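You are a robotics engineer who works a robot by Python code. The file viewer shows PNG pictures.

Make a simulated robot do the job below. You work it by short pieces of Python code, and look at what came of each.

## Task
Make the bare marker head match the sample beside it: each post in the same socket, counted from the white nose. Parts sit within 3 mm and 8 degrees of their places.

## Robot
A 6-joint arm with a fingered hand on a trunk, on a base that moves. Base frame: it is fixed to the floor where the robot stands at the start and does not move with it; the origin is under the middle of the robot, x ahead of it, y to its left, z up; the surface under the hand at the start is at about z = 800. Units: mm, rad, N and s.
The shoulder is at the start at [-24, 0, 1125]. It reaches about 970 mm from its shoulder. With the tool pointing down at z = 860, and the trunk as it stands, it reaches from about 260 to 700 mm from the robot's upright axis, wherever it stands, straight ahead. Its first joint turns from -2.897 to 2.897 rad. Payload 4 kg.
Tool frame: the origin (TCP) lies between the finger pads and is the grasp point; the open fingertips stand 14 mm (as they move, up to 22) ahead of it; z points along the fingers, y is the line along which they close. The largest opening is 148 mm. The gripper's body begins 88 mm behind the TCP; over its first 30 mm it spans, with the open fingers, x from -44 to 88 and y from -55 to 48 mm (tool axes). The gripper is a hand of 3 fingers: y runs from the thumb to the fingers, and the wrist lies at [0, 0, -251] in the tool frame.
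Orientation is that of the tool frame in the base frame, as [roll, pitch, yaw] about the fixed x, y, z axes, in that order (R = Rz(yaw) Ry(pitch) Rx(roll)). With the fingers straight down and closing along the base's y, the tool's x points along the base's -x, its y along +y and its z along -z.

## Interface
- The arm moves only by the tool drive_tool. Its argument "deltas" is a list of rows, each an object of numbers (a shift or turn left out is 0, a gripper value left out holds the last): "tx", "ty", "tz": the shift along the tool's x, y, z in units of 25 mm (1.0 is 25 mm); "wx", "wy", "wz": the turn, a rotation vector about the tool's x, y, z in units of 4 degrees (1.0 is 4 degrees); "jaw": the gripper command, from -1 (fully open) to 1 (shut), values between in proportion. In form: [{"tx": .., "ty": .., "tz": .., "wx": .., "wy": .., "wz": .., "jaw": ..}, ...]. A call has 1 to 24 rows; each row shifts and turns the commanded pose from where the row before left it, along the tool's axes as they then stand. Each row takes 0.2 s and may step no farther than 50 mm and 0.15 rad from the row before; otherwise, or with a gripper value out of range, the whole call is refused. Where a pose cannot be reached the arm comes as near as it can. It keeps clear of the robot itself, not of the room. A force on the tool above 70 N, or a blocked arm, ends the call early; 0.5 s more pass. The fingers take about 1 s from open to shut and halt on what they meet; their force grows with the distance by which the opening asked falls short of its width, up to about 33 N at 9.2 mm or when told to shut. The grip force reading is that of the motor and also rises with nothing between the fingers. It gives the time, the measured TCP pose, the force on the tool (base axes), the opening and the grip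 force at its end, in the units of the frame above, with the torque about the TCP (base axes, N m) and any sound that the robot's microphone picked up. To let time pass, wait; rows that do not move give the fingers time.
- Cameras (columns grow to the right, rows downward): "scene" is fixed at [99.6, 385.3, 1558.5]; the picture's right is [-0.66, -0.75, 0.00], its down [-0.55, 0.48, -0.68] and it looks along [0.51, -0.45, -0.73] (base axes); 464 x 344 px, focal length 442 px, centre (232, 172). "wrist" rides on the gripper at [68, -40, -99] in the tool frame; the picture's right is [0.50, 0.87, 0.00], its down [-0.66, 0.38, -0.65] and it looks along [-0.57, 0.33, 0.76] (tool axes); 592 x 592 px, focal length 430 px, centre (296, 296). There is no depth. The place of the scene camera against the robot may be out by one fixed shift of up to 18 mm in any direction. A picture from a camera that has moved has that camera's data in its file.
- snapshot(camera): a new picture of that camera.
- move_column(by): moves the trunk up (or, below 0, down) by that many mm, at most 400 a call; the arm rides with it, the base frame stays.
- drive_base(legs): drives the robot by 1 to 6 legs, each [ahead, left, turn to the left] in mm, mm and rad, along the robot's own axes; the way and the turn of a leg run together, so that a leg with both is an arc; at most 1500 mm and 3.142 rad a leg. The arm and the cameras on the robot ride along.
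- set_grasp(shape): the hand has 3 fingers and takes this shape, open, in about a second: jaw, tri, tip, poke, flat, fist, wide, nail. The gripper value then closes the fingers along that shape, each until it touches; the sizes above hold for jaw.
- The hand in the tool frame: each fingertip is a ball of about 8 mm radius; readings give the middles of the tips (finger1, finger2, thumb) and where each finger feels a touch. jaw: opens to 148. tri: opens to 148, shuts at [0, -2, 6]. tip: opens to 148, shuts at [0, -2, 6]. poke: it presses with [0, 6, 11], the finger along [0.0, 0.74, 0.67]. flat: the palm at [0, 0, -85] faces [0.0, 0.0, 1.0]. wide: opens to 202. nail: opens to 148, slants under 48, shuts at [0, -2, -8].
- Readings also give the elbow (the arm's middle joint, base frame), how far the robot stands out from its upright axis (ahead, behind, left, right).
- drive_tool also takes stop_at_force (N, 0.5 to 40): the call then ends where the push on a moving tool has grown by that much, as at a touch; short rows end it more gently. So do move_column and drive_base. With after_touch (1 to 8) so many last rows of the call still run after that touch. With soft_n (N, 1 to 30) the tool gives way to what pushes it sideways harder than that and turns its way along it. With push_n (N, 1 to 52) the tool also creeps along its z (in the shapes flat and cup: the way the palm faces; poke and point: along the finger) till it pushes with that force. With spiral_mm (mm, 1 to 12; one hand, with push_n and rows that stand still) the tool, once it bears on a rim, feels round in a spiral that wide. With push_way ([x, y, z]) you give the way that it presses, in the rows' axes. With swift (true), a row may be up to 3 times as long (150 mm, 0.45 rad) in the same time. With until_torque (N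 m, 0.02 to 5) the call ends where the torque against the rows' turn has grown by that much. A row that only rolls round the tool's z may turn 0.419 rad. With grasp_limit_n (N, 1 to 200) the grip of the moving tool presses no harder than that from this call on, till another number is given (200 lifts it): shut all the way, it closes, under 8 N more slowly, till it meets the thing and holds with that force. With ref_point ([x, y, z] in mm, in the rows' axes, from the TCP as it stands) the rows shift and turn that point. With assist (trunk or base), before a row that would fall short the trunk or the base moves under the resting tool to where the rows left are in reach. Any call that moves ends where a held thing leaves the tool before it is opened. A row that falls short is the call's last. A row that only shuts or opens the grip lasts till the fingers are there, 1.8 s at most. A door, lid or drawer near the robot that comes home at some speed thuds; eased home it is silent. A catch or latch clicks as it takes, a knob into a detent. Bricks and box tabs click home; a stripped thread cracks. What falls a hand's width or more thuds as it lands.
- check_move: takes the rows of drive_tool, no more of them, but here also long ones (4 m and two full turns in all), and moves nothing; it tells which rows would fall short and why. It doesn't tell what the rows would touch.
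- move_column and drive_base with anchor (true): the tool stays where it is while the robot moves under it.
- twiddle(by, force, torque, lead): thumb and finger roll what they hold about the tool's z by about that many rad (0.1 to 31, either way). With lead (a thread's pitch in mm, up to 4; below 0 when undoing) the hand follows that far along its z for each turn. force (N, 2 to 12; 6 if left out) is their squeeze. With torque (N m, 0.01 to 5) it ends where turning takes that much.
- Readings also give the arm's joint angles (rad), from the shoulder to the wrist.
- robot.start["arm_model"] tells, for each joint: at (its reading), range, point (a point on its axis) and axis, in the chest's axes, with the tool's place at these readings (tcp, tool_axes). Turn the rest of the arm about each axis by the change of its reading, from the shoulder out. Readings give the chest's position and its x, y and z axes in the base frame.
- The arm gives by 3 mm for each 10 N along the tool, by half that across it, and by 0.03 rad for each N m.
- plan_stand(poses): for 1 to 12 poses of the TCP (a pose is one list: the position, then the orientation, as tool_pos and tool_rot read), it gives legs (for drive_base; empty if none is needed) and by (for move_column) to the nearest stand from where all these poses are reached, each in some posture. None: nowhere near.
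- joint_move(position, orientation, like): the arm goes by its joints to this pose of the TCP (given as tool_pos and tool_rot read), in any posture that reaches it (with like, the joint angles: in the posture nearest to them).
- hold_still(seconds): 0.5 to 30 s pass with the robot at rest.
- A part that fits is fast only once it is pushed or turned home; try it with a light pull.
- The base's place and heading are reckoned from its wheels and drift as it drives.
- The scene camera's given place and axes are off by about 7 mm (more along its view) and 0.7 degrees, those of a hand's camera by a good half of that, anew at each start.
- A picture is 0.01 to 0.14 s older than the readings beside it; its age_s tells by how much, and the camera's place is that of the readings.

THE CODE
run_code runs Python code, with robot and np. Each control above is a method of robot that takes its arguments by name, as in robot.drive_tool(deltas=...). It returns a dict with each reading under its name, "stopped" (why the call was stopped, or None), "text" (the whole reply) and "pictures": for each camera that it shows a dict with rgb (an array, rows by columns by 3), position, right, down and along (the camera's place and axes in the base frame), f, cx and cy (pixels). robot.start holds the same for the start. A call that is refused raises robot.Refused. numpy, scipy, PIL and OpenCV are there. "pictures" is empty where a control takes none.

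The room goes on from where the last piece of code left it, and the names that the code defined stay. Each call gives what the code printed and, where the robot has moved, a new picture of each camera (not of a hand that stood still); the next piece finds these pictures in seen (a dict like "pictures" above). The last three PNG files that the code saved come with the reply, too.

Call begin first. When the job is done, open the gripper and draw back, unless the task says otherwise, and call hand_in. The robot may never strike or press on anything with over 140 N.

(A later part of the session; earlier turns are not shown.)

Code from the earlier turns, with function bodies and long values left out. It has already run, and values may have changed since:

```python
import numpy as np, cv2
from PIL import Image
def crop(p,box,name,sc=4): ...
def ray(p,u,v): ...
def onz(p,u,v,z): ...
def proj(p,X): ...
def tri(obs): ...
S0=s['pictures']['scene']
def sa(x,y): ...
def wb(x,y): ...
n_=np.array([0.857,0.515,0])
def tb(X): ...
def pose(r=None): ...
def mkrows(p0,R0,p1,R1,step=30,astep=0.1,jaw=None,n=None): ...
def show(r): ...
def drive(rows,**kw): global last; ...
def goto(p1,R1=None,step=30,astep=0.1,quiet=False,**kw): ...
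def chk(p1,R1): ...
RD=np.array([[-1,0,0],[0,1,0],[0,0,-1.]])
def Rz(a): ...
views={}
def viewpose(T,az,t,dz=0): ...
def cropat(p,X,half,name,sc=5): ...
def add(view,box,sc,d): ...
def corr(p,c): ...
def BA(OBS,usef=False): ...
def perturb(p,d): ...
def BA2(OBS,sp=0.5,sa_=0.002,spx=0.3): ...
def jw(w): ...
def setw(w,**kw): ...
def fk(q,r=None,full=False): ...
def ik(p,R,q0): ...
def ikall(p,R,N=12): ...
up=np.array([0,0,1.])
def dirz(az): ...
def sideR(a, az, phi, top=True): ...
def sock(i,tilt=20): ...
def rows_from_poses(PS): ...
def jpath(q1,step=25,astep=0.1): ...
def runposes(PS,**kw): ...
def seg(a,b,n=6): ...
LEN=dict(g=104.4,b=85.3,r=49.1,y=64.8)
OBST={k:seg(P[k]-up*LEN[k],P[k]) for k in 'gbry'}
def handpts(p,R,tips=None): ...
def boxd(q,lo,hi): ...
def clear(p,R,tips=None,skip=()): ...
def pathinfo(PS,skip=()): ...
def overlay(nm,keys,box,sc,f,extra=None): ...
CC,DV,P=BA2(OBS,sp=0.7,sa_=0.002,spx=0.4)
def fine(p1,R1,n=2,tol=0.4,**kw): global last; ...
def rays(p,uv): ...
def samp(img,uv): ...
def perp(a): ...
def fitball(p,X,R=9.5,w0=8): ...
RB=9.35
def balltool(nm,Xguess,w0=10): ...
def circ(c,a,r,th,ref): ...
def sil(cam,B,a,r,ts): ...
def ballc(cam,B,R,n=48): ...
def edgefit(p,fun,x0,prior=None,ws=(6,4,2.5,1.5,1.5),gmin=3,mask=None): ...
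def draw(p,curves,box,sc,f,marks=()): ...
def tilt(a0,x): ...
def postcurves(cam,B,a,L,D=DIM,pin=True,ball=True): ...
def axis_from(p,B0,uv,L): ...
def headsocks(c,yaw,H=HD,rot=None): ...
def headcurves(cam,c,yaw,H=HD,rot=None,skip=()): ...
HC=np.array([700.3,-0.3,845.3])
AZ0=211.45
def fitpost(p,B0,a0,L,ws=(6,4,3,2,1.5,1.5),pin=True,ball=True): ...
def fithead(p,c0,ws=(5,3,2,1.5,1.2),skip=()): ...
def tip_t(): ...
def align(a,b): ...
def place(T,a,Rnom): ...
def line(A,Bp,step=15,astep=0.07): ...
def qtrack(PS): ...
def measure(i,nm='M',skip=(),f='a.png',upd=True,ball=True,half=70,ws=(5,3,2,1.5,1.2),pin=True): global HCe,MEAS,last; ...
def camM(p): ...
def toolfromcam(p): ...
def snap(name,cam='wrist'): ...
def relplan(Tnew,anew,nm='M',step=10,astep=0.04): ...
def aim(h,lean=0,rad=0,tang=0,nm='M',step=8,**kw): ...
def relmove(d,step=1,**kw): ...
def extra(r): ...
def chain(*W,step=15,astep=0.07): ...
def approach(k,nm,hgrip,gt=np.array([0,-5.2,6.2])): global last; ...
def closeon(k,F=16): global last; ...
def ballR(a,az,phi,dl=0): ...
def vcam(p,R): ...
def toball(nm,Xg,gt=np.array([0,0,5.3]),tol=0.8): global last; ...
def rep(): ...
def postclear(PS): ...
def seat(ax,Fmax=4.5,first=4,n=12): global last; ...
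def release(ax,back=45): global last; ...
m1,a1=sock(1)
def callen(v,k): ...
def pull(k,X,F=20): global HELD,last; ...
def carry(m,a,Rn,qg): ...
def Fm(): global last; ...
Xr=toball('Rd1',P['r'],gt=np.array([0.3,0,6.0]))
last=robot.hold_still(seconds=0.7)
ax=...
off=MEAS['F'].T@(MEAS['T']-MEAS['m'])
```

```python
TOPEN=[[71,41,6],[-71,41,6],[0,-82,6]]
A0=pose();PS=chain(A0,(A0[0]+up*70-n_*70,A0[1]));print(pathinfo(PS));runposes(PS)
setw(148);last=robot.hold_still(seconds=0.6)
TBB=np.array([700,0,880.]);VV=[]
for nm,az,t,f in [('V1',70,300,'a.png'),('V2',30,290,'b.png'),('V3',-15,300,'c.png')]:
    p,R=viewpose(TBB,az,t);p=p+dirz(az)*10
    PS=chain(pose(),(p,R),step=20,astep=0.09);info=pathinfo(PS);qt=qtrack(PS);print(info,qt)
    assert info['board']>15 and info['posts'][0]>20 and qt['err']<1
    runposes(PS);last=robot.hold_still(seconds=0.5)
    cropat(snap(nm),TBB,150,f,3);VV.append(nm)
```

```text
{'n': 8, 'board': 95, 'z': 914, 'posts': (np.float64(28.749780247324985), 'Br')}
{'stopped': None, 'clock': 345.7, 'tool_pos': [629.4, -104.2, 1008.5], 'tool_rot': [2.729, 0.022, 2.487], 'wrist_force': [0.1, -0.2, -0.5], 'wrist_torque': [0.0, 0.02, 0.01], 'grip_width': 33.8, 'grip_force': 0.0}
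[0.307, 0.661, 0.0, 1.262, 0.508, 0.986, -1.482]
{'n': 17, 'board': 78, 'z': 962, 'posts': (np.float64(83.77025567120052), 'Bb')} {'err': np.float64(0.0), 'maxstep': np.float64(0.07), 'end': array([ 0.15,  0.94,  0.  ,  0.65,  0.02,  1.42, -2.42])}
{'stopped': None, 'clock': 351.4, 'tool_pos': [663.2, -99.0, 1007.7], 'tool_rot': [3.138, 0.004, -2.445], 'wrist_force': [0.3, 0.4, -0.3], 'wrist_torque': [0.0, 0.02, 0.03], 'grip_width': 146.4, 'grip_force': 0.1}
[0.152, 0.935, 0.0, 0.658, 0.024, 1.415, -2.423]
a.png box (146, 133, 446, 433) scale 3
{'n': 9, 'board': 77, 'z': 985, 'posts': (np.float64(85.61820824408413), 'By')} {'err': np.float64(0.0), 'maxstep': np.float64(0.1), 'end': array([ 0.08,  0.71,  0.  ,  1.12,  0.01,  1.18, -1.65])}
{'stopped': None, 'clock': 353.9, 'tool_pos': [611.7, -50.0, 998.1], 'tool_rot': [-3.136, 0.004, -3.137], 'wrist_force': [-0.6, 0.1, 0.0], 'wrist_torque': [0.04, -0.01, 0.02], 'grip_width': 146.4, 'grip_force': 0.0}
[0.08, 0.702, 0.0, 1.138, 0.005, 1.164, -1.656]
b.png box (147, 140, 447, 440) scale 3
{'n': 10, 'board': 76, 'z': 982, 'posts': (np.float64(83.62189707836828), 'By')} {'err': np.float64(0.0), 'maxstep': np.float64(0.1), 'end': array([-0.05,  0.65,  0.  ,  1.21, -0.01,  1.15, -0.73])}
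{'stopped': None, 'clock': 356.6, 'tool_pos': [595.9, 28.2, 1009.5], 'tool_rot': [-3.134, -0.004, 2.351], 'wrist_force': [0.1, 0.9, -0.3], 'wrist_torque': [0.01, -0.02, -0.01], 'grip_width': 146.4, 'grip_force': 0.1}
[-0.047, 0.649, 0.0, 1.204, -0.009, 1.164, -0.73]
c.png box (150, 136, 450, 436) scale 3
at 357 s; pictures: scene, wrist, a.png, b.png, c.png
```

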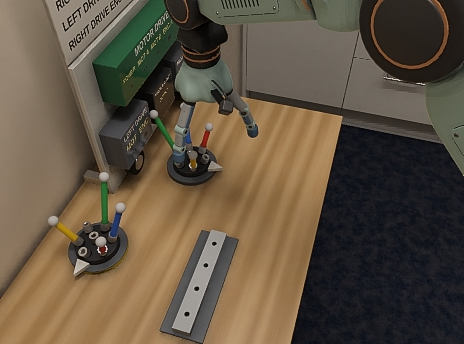

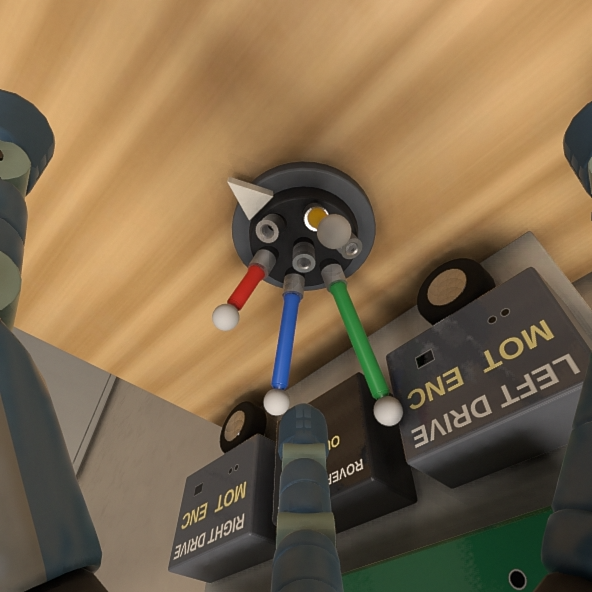

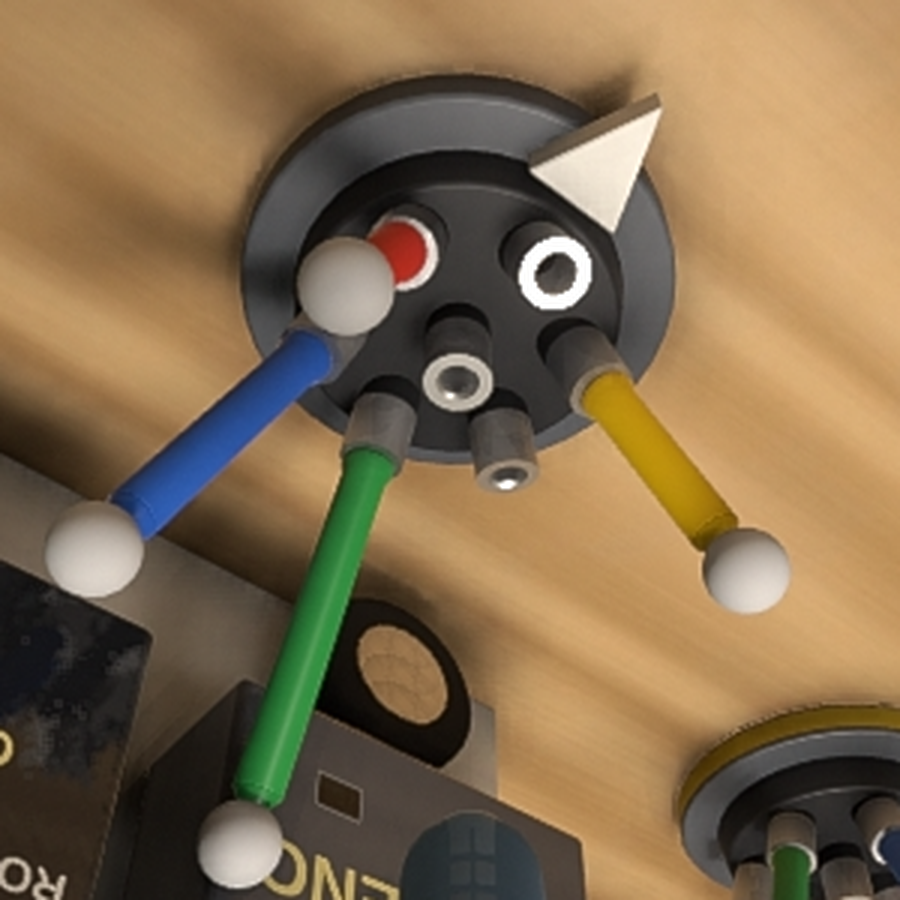

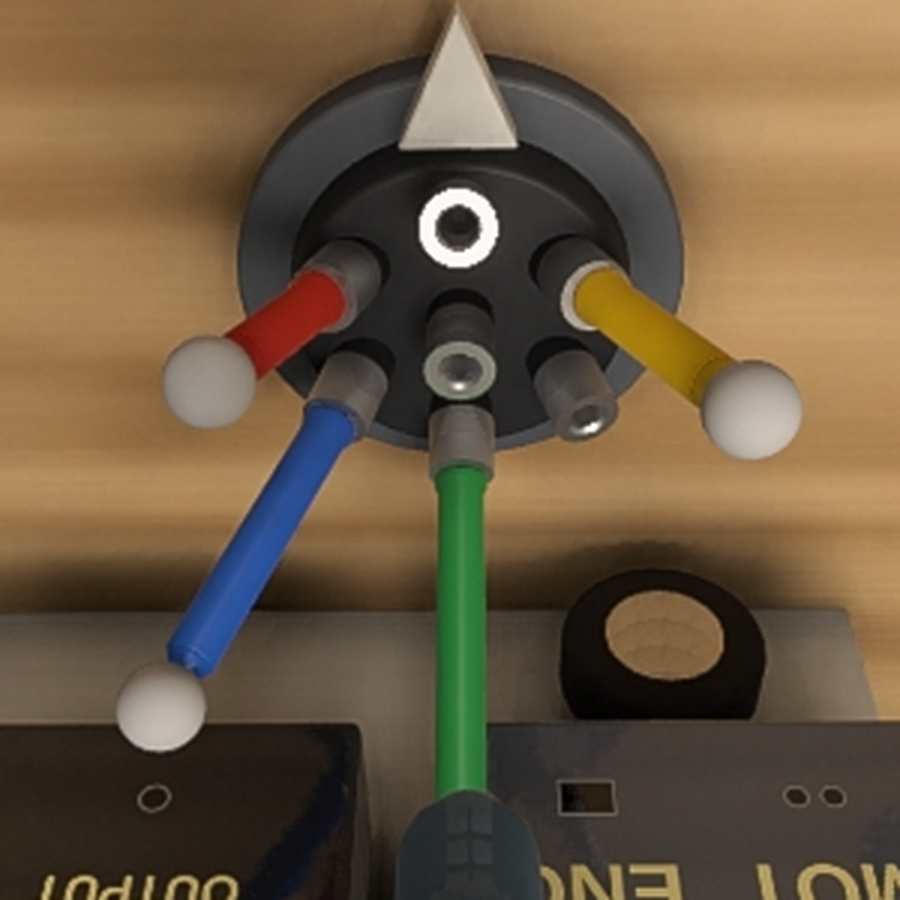

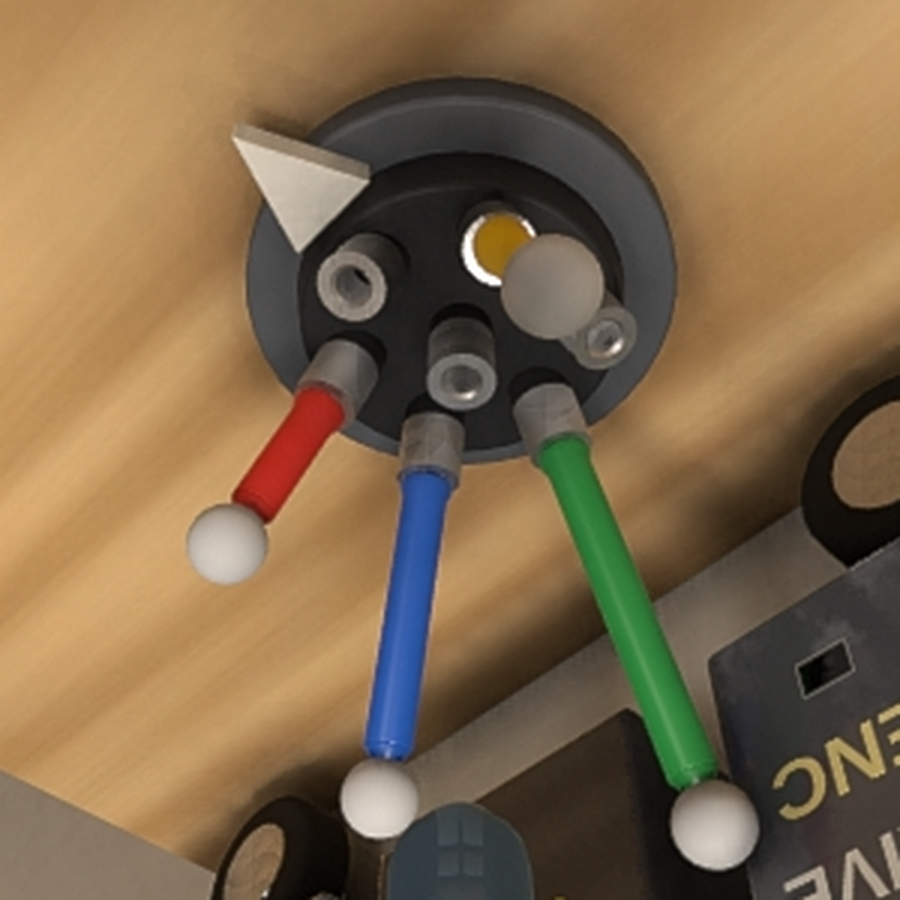

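```python
def survey(vs,c0,yaw0,guess):
    V={}
    for v in vs:
        p=corr(views[v],CC)
        fun=lambda x:headcurves(p['position'],x[:3],x[3])
        x,i=edgefit(p,fun,np.r_[c0,yaw0],ws=(4,3,2,1.5,1.2),gmin=2,prior=lambda x:np.r_[(x[:3]-c0)/1.0,(x[3]-yaw0)/1])
        print(v,x,i['inl']);p['position']=p['position']-(x[:3]-c0);V[v]=p
    S=headsocks(c0,yaw0)
    for k,i in (('r',1),('b',2),('g',3),('y',5)):
        m,a=S[i];ob=[]
        for v,p in V.items():
            d,al,n=fitball(p,guess(k,i,m),RB,5)
            if n>55:ob.append((p,*proj(p,p['position']+100*d)))
        B,r=tri(ob);w=B-m;L=np.linalg.norm(w)
        print(k,'socket',i,'ball-mouth %.1f'%L,'lean off axis %.1f deg'%np.degrees(np.arccos(w@a/L)),'views',len(ob),r,tb(B))
survey(VV,HC,AZ0,lambda k,i,m:m+sock(i,23.5)[1]*LEN[k])
SC=P['sc']-up*4;ys=np.degrees(np.arctan2(*(P['s0']-SC)[[1,0]]));print(ys)
survey(['S1','S2','S3'],SC,ys,lambda k,i,m:P['S'+k])
```

```text
V1 [701.51   0.86 846.38 211.38] 228
V2 [701.2   -0.91 845.01 211.48] 242
V3 [700.84  -0.47 846.65 211.49] 234
r socket 1 ball-mouth 48.4 lean off axis 5.4 deg views 3 [0.08 0.08 0.15] [ 572.65 -411.18  889.07]
b socket 2 ball-mouth 84.9 lean off axis 5.4 deg views 3 [0.16 0.35 0.21] [ 634.64 -424.76  922.17]
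g socket 3 ball-mouth 103.5 lean off axis 3.1 deg views 2 [0.09 0.09] [ 677.11 -360.83  940.51]
y socket 5 ball-mouth 64.6 lean off axis 5.0 deg views 3 [0.14 0.13 0.18] [ 568.19 -305.59  903.91]
116.0298242178163
S1 [645.63 275.15 844.49 116.15] 221
S2 [645.92 275.11 845.54 116.21] 185
S3 [644.56 274.47 845.51 116.15] 210
r socket 1 ball-mouth 47.9 lean off axis 0.2 deg views 3 [0.09 0.08 0.04] [651.05 -66.54 890.34]
b socket 2 ball-mouth 84.1 lean off axis 0.0 deg views 3 [0.04 0.06 0.07] [ 635.34 -124.45  924.35]
g socket 3 ball-mouth 103.2 lean off axis 0.1 deg views 3 [0.15 0.1  0.13] [ 688.33 -168.24  942.33]
y socket 5 ball-mouth 64.4 lean off axis 0.5 deg views 3 [0.48 0.54 0.09] [747.04 -72.17 906.07]
at 357 s; pictures: none, as the robot has not moved
```

```python
PS=chain(pose(),(np.array([480,30,1080.]),pose()[1]),(np.array([360,60,1094.]),RD),step=25,astep=0.1);print(pathinfo(PS),qtrack(PS))
runposes(PS);last=robot.hold_still(seconds=3);print(extra(last))
p=snap('End','scene')
Image.fromarray(np.hstack([S0['rgb'][90:344,30:270],p['rgb'][90:344,30:270]])).resize((480*3,254*3),Image.LANCZOS).save('a.png')
```

```text
{'n': 15, 'board': 84, 'z': 994, 'posts': (np.float64(85.92725913704469), 'By')} {'err': np.float64(0.0), 'maxstep': np.float64(0.09), 'end': array([-0.17, -0.03,  0.  ,  2.02, -0.03,  1.02, -1.39])}
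{'stopped': None, 'clock': 360.3, 'tool_pos': [359.6, 59.2, 1092.9], 'tool_rot': [3.138, 0.002, 3.138], 'wrist_force': [-0.3, -0.4, 0.2], 'wrist_torque': [-0.01, 0.01, 0.01], 'grip_width': 146.4, 'grip_force': 0.0}
[-0.164, -0.033, 0.0, 2.03, -0.019, 1.011, -1.395]
[]
at 363 s; pictures: scene, wrist, a.png
```

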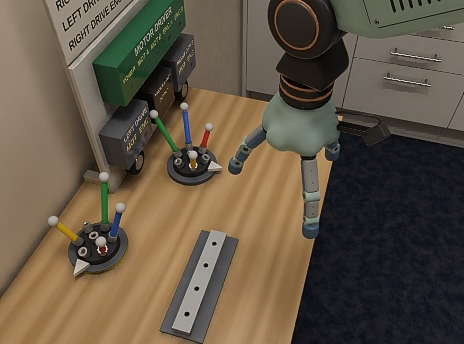

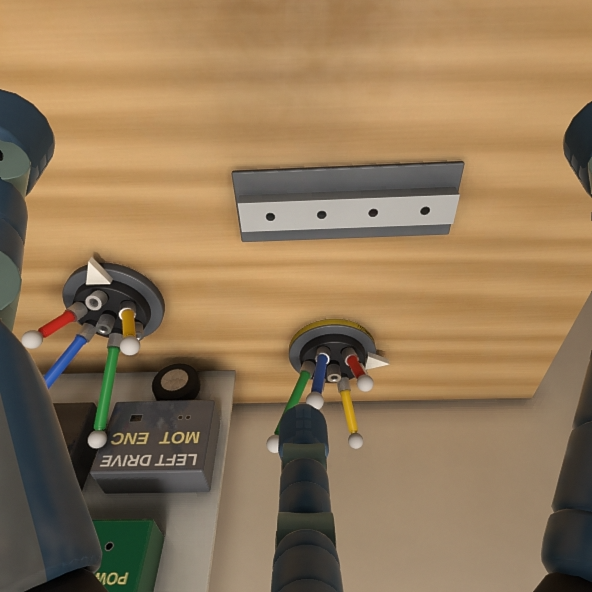

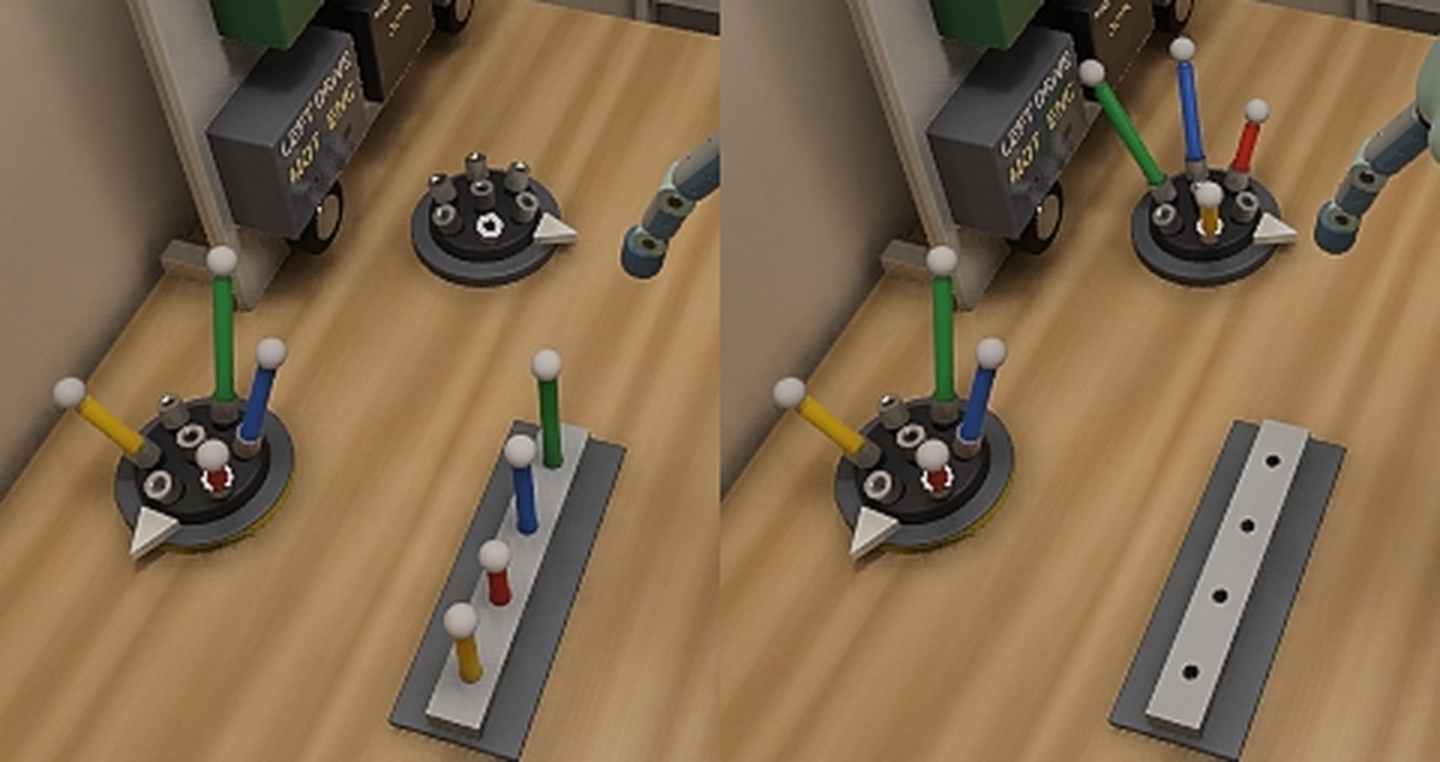

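Request:
hand_in()

```text
Handed in.
```

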